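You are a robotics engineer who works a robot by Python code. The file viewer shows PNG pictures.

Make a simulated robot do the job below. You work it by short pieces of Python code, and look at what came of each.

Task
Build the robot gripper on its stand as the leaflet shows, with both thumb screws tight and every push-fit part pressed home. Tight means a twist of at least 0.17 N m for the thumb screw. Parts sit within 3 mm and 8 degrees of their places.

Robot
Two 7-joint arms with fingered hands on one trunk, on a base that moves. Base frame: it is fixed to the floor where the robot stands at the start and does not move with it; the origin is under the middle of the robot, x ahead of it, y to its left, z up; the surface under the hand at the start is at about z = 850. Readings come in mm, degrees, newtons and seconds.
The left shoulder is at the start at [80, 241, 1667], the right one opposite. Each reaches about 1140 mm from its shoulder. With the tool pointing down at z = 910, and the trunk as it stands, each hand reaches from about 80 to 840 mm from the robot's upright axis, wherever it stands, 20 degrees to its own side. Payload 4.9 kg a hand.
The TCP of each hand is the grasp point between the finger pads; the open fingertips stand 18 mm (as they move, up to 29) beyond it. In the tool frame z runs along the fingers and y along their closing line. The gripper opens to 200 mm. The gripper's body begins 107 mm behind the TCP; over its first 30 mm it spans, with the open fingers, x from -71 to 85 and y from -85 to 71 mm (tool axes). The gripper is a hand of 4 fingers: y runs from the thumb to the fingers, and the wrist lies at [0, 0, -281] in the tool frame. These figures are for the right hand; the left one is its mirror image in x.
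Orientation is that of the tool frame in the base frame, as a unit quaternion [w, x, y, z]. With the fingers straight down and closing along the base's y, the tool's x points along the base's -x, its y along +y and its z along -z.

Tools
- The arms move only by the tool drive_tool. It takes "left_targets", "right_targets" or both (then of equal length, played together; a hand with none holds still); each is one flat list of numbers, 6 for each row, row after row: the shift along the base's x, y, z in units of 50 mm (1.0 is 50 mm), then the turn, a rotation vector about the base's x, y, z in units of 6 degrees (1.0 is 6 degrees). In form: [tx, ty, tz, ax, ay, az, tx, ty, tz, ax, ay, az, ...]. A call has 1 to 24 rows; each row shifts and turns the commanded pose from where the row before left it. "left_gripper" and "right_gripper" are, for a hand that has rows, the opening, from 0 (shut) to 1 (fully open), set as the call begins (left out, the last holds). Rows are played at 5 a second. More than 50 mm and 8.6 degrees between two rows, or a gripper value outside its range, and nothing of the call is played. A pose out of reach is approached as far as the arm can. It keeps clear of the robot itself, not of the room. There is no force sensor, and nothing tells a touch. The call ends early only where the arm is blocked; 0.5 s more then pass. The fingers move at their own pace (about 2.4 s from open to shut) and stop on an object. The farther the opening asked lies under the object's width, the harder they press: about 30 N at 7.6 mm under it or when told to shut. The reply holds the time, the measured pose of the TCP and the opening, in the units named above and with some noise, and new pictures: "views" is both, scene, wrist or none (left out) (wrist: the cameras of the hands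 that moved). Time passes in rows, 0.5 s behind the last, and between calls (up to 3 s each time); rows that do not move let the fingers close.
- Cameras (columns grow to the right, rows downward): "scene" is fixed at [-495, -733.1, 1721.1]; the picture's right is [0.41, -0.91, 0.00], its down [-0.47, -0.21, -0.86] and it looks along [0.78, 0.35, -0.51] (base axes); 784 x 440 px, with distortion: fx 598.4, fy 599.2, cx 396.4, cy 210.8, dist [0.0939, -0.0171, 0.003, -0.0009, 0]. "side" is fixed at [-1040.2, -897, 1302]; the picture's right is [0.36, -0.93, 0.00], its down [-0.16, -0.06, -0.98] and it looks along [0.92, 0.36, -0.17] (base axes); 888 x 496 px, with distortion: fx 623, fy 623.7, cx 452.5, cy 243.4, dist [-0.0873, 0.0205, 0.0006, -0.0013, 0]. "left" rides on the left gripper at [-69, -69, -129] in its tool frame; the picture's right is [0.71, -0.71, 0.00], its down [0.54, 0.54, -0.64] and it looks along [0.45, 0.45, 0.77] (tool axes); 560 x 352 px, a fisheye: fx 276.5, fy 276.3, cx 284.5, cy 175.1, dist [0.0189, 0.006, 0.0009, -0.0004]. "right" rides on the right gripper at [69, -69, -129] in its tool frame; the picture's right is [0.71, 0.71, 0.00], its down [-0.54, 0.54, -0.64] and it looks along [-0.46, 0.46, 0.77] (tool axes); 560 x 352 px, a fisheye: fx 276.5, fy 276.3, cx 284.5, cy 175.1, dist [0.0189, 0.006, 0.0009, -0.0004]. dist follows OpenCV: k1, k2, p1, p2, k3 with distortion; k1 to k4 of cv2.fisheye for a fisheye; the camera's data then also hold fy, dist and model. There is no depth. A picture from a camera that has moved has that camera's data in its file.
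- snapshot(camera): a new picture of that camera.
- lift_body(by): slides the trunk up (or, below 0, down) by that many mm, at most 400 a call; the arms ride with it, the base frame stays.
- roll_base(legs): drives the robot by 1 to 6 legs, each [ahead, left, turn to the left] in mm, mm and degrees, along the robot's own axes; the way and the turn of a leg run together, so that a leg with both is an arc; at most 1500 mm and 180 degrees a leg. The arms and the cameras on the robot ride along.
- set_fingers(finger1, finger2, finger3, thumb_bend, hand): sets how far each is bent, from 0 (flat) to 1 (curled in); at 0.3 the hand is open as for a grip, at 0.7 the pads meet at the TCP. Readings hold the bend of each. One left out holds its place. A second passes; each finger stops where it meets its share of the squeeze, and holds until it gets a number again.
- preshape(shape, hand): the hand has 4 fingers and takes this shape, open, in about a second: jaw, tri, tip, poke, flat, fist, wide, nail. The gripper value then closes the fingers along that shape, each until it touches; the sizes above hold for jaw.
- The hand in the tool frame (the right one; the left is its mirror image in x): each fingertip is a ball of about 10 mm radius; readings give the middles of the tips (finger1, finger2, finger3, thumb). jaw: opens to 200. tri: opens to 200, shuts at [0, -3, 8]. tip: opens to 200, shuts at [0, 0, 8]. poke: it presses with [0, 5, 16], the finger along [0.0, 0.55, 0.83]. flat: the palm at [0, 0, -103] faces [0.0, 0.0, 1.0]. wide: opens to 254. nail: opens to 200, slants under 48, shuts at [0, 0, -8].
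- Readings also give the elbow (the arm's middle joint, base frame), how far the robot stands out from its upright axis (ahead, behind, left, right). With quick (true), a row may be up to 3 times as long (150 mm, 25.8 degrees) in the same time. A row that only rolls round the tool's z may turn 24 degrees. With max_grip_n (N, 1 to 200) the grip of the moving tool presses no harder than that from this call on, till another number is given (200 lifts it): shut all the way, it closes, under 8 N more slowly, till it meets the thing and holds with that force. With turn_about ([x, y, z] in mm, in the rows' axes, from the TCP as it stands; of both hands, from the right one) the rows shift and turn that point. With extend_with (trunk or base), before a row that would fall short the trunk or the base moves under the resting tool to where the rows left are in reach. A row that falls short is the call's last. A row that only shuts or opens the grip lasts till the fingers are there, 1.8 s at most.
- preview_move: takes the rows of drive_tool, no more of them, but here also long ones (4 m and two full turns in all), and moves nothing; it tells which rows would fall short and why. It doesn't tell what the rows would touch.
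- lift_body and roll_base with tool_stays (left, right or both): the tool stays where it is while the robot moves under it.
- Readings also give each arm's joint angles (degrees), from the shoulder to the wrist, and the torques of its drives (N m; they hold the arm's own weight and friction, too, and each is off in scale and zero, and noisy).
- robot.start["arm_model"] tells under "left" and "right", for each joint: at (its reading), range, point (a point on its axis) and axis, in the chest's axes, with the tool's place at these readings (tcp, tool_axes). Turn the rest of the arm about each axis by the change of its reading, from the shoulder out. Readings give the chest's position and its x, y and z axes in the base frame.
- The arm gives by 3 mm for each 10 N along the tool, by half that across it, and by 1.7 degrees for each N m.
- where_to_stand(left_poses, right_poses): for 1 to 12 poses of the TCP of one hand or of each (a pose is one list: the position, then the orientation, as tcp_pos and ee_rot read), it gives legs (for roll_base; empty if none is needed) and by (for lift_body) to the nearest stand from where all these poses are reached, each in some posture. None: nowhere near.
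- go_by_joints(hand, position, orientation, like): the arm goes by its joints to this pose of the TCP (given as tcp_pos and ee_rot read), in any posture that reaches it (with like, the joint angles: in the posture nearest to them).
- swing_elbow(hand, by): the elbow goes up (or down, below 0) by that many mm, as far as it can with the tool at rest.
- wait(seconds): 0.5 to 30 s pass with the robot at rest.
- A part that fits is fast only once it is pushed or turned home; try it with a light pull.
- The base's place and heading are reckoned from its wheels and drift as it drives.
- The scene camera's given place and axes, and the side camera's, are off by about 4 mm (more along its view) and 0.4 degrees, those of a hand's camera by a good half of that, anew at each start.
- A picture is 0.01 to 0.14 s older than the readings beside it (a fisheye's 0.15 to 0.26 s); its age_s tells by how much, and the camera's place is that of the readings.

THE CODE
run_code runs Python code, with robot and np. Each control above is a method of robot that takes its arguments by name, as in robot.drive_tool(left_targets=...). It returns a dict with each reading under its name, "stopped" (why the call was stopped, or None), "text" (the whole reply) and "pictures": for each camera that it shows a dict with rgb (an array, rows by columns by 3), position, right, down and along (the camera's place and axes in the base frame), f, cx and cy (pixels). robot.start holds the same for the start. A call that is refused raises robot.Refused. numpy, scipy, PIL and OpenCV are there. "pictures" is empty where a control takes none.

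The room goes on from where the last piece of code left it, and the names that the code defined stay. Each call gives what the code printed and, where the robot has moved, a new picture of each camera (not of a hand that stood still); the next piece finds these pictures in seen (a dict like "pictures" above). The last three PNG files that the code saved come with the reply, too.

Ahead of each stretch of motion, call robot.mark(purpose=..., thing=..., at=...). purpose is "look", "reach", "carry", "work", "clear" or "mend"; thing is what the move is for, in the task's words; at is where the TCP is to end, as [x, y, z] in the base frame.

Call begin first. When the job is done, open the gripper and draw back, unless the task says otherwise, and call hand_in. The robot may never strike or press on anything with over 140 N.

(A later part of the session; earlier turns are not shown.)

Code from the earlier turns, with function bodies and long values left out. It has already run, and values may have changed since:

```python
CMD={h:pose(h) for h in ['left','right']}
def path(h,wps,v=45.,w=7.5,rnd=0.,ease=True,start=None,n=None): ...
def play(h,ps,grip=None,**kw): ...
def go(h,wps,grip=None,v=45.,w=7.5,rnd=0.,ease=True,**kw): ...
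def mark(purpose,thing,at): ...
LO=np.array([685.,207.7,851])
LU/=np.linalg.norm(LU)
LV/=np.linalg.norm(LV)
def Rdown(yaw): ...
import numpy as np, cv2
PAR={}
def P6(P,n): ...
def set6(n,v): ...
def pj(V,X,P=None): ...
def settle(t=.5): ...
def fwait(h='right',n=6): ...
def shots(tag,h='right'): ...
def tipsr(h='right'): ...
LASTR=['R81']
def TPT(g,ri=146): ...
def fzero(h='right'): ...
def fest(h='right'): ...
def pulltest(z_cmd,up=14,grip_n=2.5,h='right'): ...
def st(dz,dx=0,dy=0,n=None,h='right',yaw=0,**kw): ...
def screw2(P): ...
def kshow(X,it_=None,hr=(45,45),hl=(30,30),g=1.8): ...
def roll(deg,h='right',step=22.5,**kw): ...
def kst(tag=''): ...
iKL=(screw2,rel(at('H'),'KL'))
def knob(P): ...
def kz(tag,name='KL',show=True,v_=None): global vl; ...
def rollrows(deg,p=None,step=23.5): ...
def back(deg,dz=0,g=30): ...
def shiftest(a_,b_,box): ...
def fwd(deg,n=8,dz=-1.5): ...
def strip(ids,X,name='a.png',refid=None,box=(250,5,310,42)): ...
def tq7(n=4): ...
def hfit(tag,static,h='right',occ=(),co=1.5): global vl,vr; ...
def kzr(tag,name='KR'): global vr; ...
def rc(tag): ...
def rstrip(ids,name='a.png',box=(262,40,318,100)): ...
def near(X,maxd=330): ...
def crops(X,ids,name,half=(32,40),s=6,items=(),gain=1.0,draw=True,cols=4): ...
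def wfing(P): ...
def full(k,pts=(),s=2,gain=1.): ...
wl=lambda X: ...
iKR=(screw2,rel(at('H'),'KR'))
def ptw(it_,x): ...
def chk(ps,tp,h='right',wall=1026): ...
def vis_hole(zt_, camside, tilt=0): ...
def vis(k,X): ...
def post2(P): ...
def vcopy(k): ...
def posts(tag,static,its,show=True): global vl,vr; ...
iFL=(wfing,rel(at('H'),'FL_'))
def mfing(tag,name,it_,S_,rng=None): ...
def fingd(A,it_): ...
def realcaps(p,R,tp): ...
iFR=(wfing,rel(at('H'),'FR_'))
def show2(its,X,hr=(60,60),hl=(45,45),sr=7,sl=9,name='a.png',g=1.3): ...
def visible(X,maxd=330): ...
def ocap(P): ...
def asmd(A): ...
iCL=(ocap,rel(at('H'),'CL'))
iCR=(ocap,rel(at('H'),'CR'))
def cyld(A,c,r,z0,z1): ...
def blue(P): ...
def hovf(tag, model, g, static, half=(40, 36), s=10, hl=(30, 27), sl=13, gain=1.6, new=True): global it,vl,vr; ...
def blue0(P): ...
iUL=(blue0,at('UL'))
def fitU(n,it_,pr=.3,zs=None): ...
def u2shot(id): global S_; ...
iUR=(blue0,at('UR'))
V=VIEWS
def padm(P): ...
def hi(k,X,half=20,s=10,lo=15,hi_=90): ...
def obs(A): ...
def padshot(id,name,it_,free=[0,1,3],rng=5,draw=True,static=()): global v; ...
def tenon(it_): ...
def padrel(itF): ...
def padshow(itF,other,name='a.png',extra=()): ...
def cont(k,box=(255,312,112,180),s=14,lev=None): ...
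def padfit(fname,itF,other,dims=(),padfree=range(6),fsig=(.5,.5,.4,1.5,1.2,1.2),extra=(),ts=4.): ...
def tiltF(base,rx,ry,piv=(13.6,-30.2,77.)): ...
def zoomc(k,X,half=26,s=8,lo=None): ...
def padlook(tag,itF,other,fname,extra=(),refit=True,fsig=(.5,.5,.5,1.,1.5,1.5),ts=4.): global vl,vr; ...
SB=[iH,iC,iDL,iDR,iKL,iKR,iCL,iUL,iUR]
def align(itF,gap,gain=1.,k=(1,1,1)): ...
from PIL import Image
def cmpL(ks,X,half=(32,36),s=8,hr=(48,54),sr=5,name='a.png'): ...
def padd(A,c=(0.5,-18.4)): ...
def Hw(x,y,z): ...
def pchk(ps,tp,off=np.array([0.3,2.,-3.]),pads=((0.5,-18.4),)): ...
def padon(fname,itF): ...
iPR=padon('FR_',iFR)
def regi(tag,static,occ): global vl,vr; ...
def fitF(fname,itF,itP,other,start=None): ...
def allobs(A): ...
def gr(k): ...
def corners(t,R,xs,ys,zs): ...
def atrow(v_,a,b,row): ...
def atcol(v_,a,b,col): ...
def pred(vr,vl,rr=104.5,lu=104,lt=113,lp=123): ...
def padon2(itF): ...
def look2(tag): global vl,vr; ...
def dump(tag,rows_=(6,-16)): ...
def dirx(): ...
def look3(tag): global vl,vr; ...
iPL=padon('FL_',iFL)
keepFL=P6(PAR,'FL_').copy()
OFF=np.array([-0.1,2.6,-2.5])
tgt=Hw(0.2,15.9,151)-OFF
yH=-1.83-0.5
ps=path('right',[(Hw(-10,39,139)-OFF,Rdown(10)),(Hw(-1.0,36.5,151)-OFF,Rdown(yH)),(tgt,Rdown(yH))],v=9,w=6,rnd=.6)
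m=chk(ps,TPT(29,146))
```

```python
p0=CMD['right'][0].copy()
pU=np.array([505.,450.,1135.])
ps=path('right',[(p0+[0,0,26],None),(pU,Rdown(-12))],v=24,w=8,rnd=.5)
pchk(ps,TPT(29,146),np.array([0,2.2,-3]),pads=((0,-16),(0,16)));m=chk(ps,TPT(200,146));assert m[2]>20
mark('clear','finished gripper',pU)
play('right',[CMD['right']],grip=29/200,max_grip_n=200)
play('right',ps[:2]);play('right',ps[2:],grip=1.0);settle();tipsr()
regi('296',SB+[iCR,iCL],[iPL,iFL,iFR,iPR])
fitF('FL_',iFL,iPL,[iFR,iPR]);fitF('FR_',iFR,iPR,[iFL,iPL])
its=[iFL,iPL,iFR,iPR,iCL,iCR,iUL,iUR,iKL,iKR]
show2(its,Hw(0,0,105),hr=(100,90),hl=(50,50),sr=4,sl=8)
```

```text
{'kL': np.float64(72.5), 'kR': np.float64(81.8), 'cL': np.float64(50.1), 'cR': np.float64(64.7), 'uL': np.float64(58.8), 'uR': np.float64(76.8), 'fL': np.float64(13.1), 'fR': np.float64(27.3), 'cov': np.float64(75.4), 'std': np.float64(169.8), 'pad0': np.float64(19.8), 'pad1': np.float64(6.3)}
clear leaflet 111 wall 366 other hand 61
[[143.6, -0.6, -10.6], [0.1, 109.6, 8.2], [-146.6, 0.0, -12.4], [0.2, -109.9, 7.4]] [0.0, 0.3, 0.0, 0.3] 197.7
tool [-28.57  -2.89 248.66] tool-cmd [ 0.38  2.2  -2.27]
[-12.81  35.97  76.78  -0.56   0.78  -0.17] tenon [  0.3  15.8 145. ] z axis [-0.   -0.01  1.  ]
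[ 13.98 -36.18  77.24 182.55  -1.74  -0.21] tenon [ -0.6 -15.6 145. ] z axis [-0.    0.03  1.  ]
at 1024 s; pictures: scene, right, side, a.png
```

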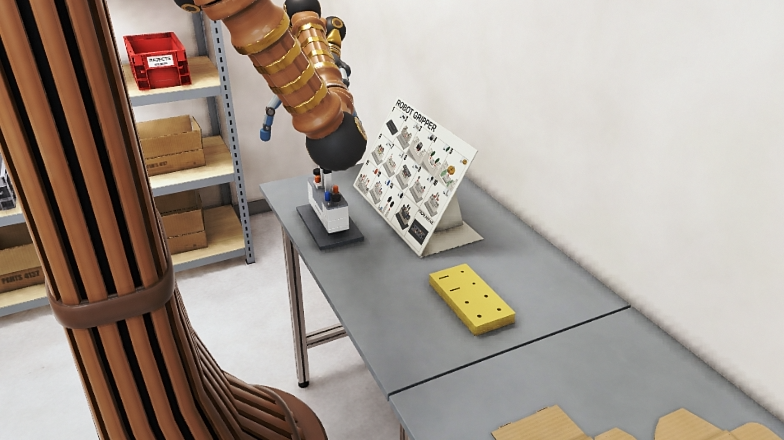

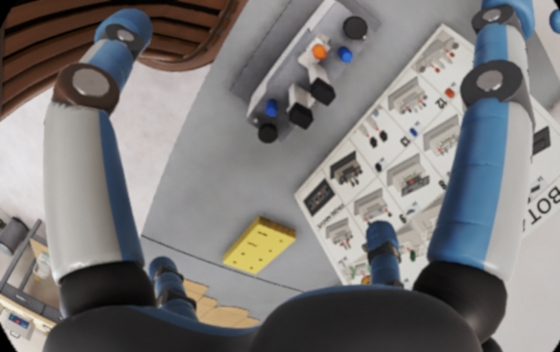

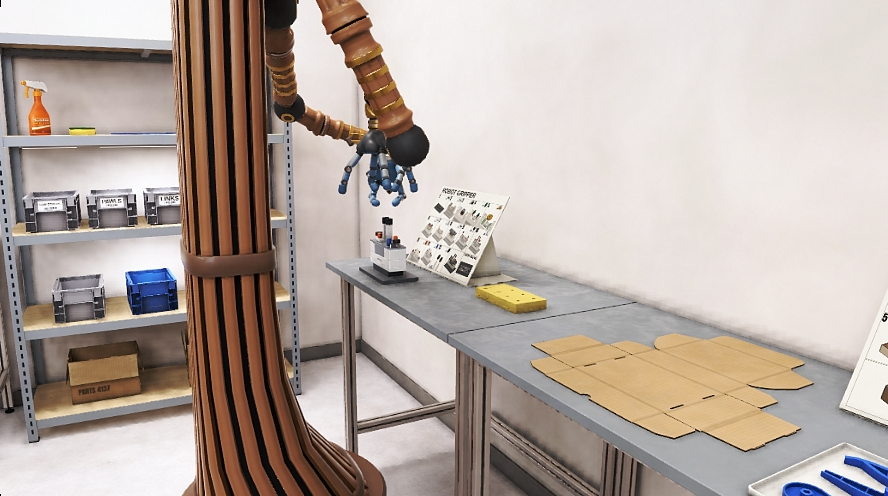

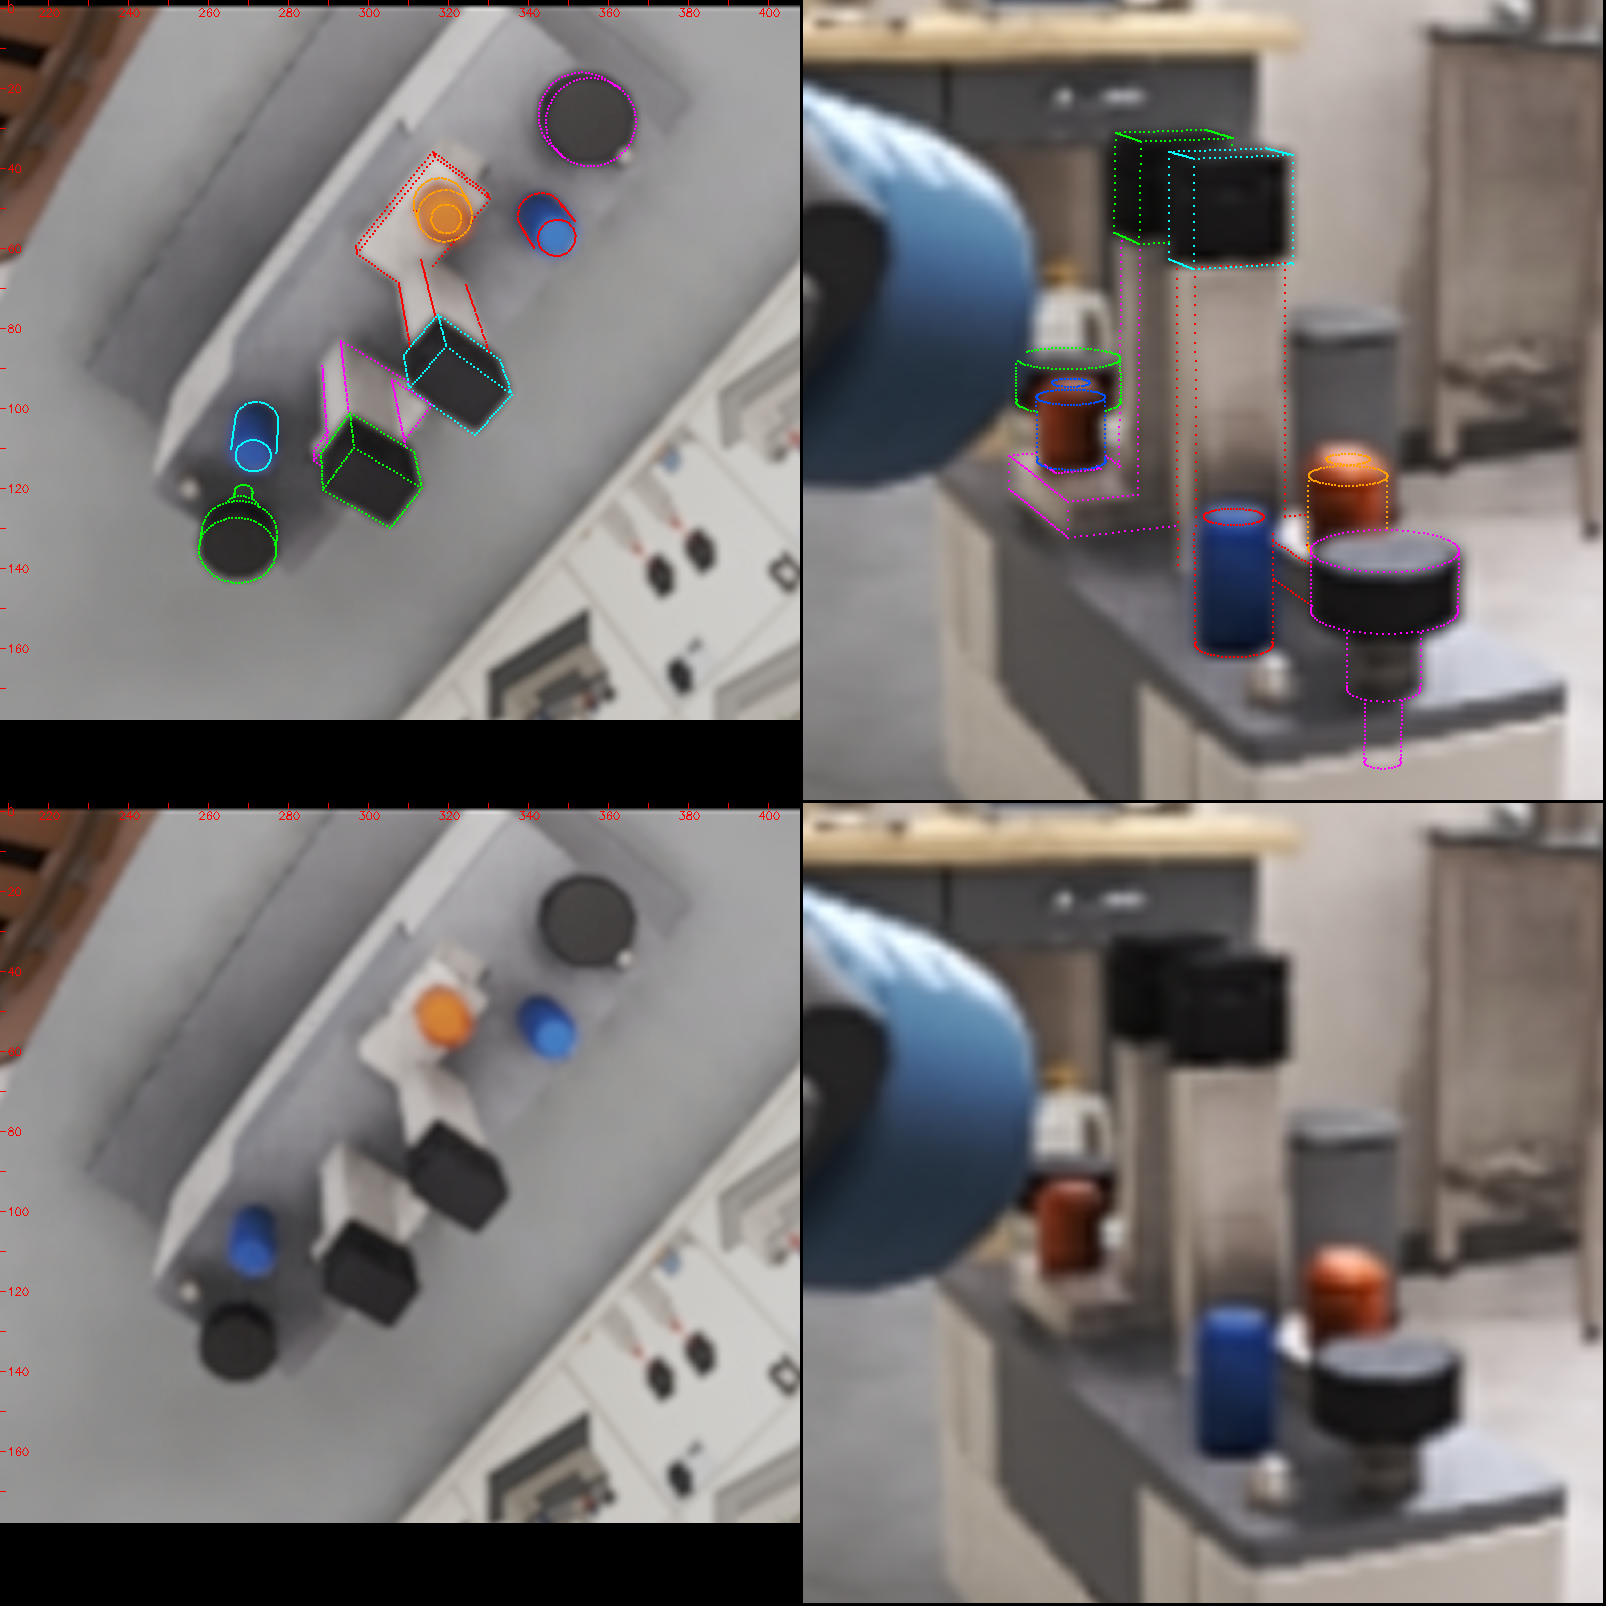

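```python
def rect(k,u0,u1,v0,v1,s=4):
    v_=V[k];uu,vv=np.meshgrid(np.arange(u0,u1,1/s),np.arange(v1,v0,-1/s))
    X=LO+uu[...,None]*LU+vv[...,None]*LV;q=pj(v_,X.reshape(-1,3)).reshape(*uu.shape,2).astype(np.float32)
    return np.clip(cv2.remap(v_['rgb'].astype(np.float32),q[...,0],q[...,1],cv2.INTER_CUBIC),0,255).astype(np.uint8)
print(LO,LU,LV)
# choose stored views with the best resolution of the last panels
c0=LO+330*LU+40*LV;sc=[]
for k,v_ in V.items():
    try:
        q=pj(v_,np.array([c0,c0+LU,c0+LV]));h_,w_=v_['rgb'].shape[:2]
        if 20<q[0,0]<w_-20 and 20<q[0,1]<h_-70 and (c0-v_['p'])@v_['R'][:,2]>0:
            a_=q[1]-q[0];b_=q[2]-q[0];sc.append((abs(a_[0]*b_[1]-a_[1]*b_[0]),k))
    except Exception as e: pass
sc.sort(reverse=True);print(sc[:12])
ims=[rect(k,170,435,0,90,3) for _,k in sc[:8]]
Image.fromarray(np.vstack([np.hstack(ims[i:i+2]) for i in range(0,8,2)])).save('a.png')
s=robot.snapshot(camera='scene')['pictures']['scene']['rgb'];Image.fromarray(cv2.resize(s[90:440,230:784],None,fx=2.5,fy=2.5,interpolation=cv2.INTER_CUBIC)).save('b.png')
```

```text
[685.  207.7 851. ] [-0.02  1.    0.  ] [0.48 0.01 0.88]
[(np.float64(3.567512459084246), 'R278'), (np.float64(3.4058640331910137), 'R279'), (np.float64(2.1019212669957503), 'R277'), (np.float64(0.9966020707936245), 'R98'), (np.float64(0.9957198353390628), 'R99'), (np.float64(0.9909259922386611), 'R101'), (np.float64(0.9867072406308312), 'R55'), (np.float64(0.9832725171127044), 'R54'), (np.float64(0.9799918555145308), 'R84'), (np.float64(0.9674414705188827), 'R100'), (np.float64(0.9673559075773182), 'R64'), (np.float64(0.9579210296598601), 'R24')]
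at 1024 s; pictures: a.png, b.png
```

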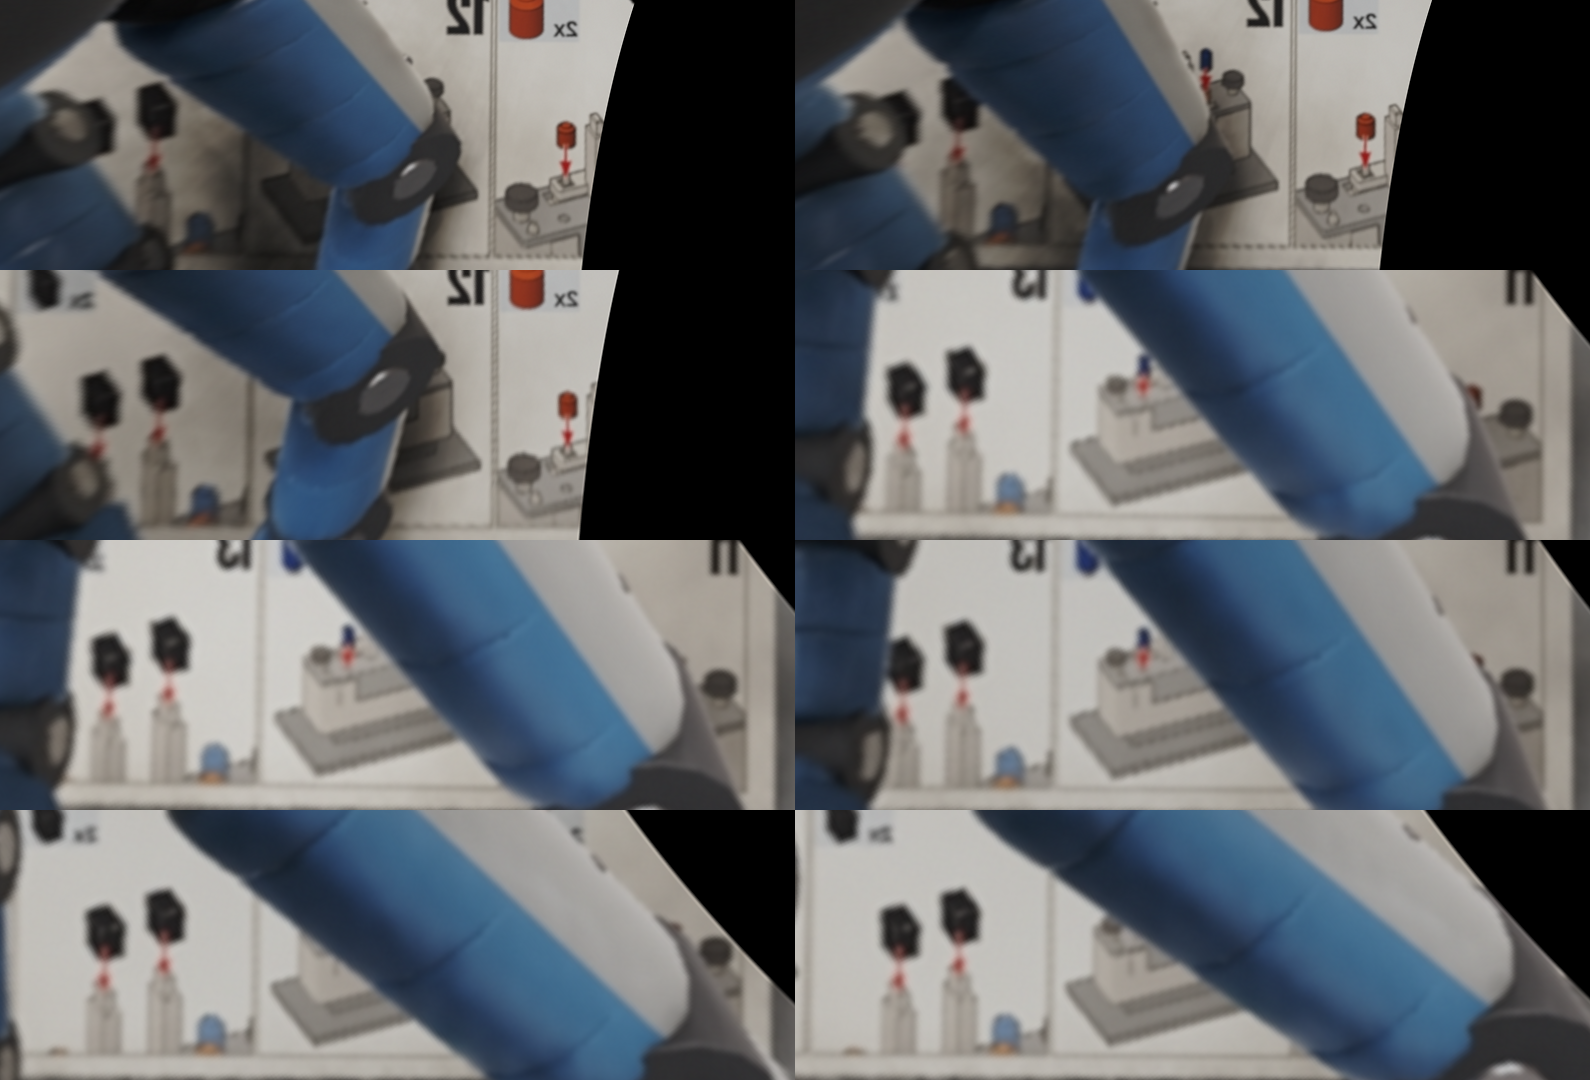

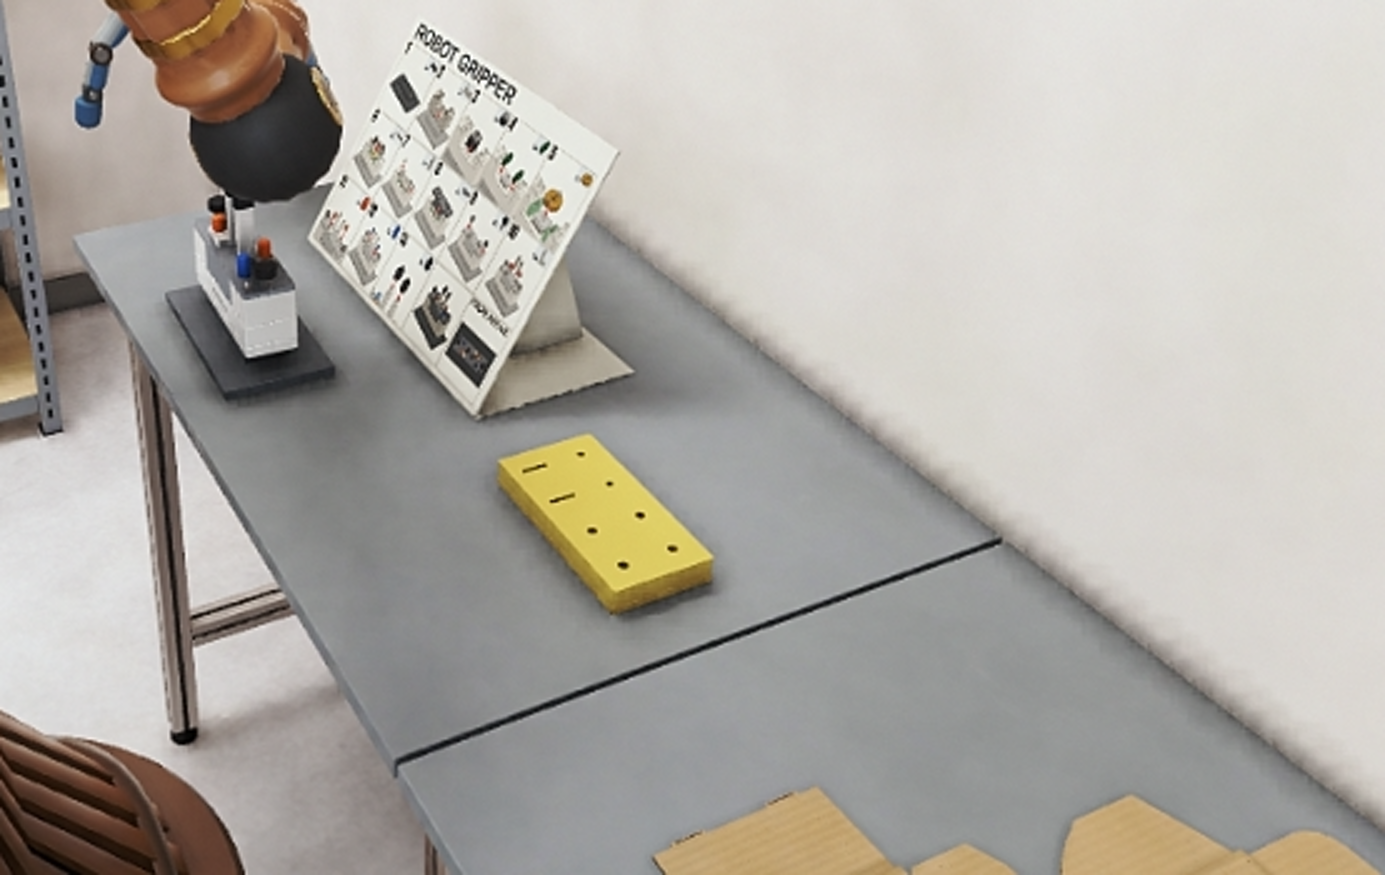

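```python
def best(u,vv,n):
    c0=LO+u*LU+vv*LV;sc=[]
    for k,v_ in V.items():
        try:
            q=pj(v_,np.array([c0,c0+LU,c0+LV]));h_,w_=v_['rgb'].shape[:2]
            if 20<q[0,0]<w_-20 and 20<q[0,1]<h_-80 and (c0-v_['p'])@v_['R'][:,2]>0:
                r_=rect(k,u-38,u+38,vv-25,vv+25,1).astype(float);blue=((r_[...,2]-r_[...,0])>25).mean()
                a_=q[1]-q[0];b_=q[2]-q[0]
                if blue<.03: sc.append((round(float(abs(a_[0]*b_[1]-a_[1]*b_[0])),2),k))
        except Exception as e: pass
    sc.sort(reverse=True);print(sc[:n]);return [k for _,k in sc[:n]]
ims=[rect(k,0,95,0,85,5)[:,::-1] for k in best(47,35,3)];ims2=[rect(k,85,180,0,85,5)[:,::-1] for k in best(132,40,3)]
im=np.vstack([np.hstack(ims),np.hstack(ims2)]);im=(255*(im/255.)**.7).astype(np.uint8)
Image.fromarray(im).save('a.png')
```

```text
[(1.06, 'R96'), (1.03, 'R86'), (0.78, 'R50')]
[(1.82, 'R190'), (1.13, 'R42'), (0.89, 'R117')]
at 1024 s; pictures: a.png
```

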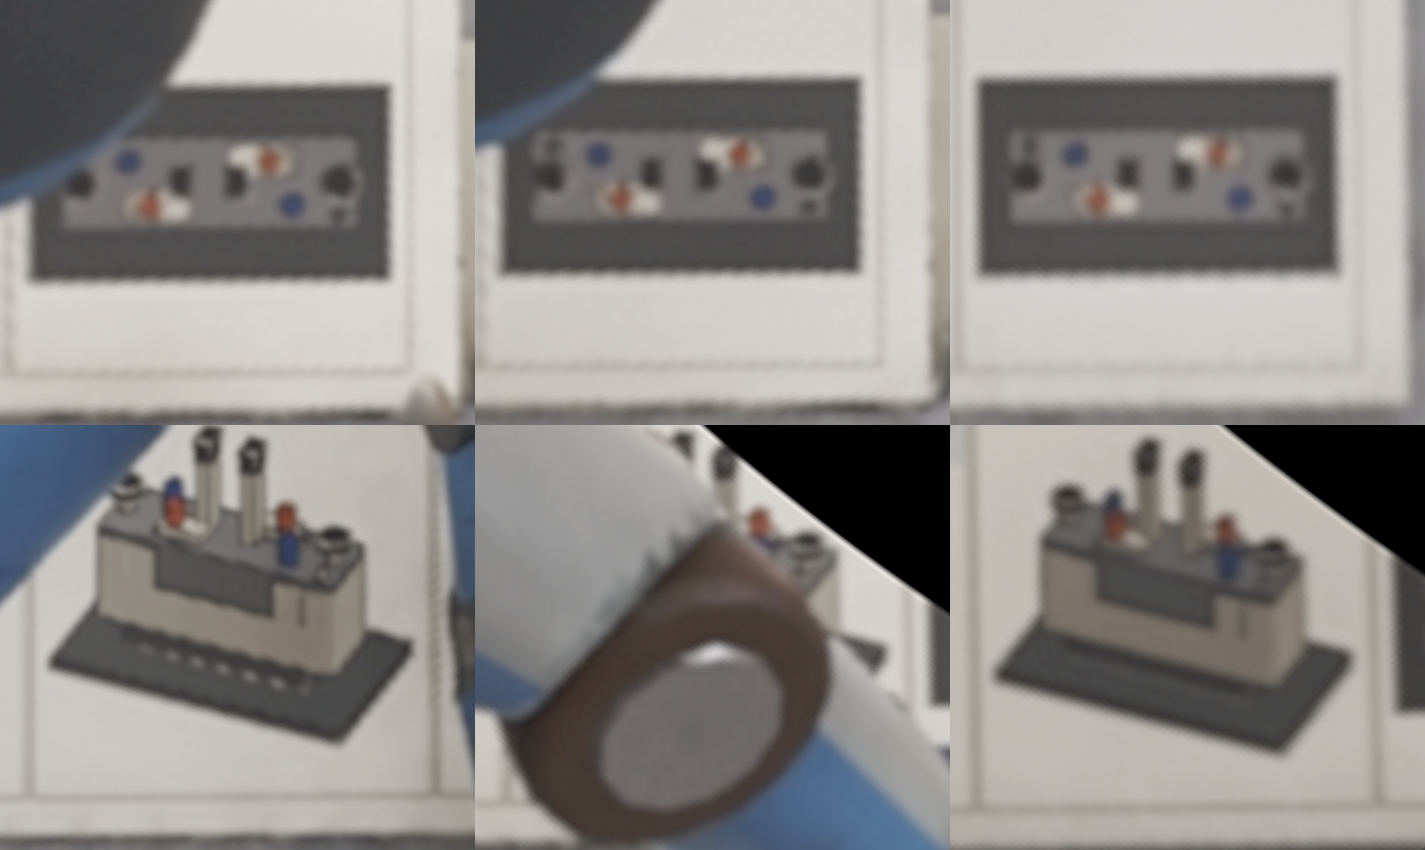

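Request:
hand_in()

```text
Handed in.
```

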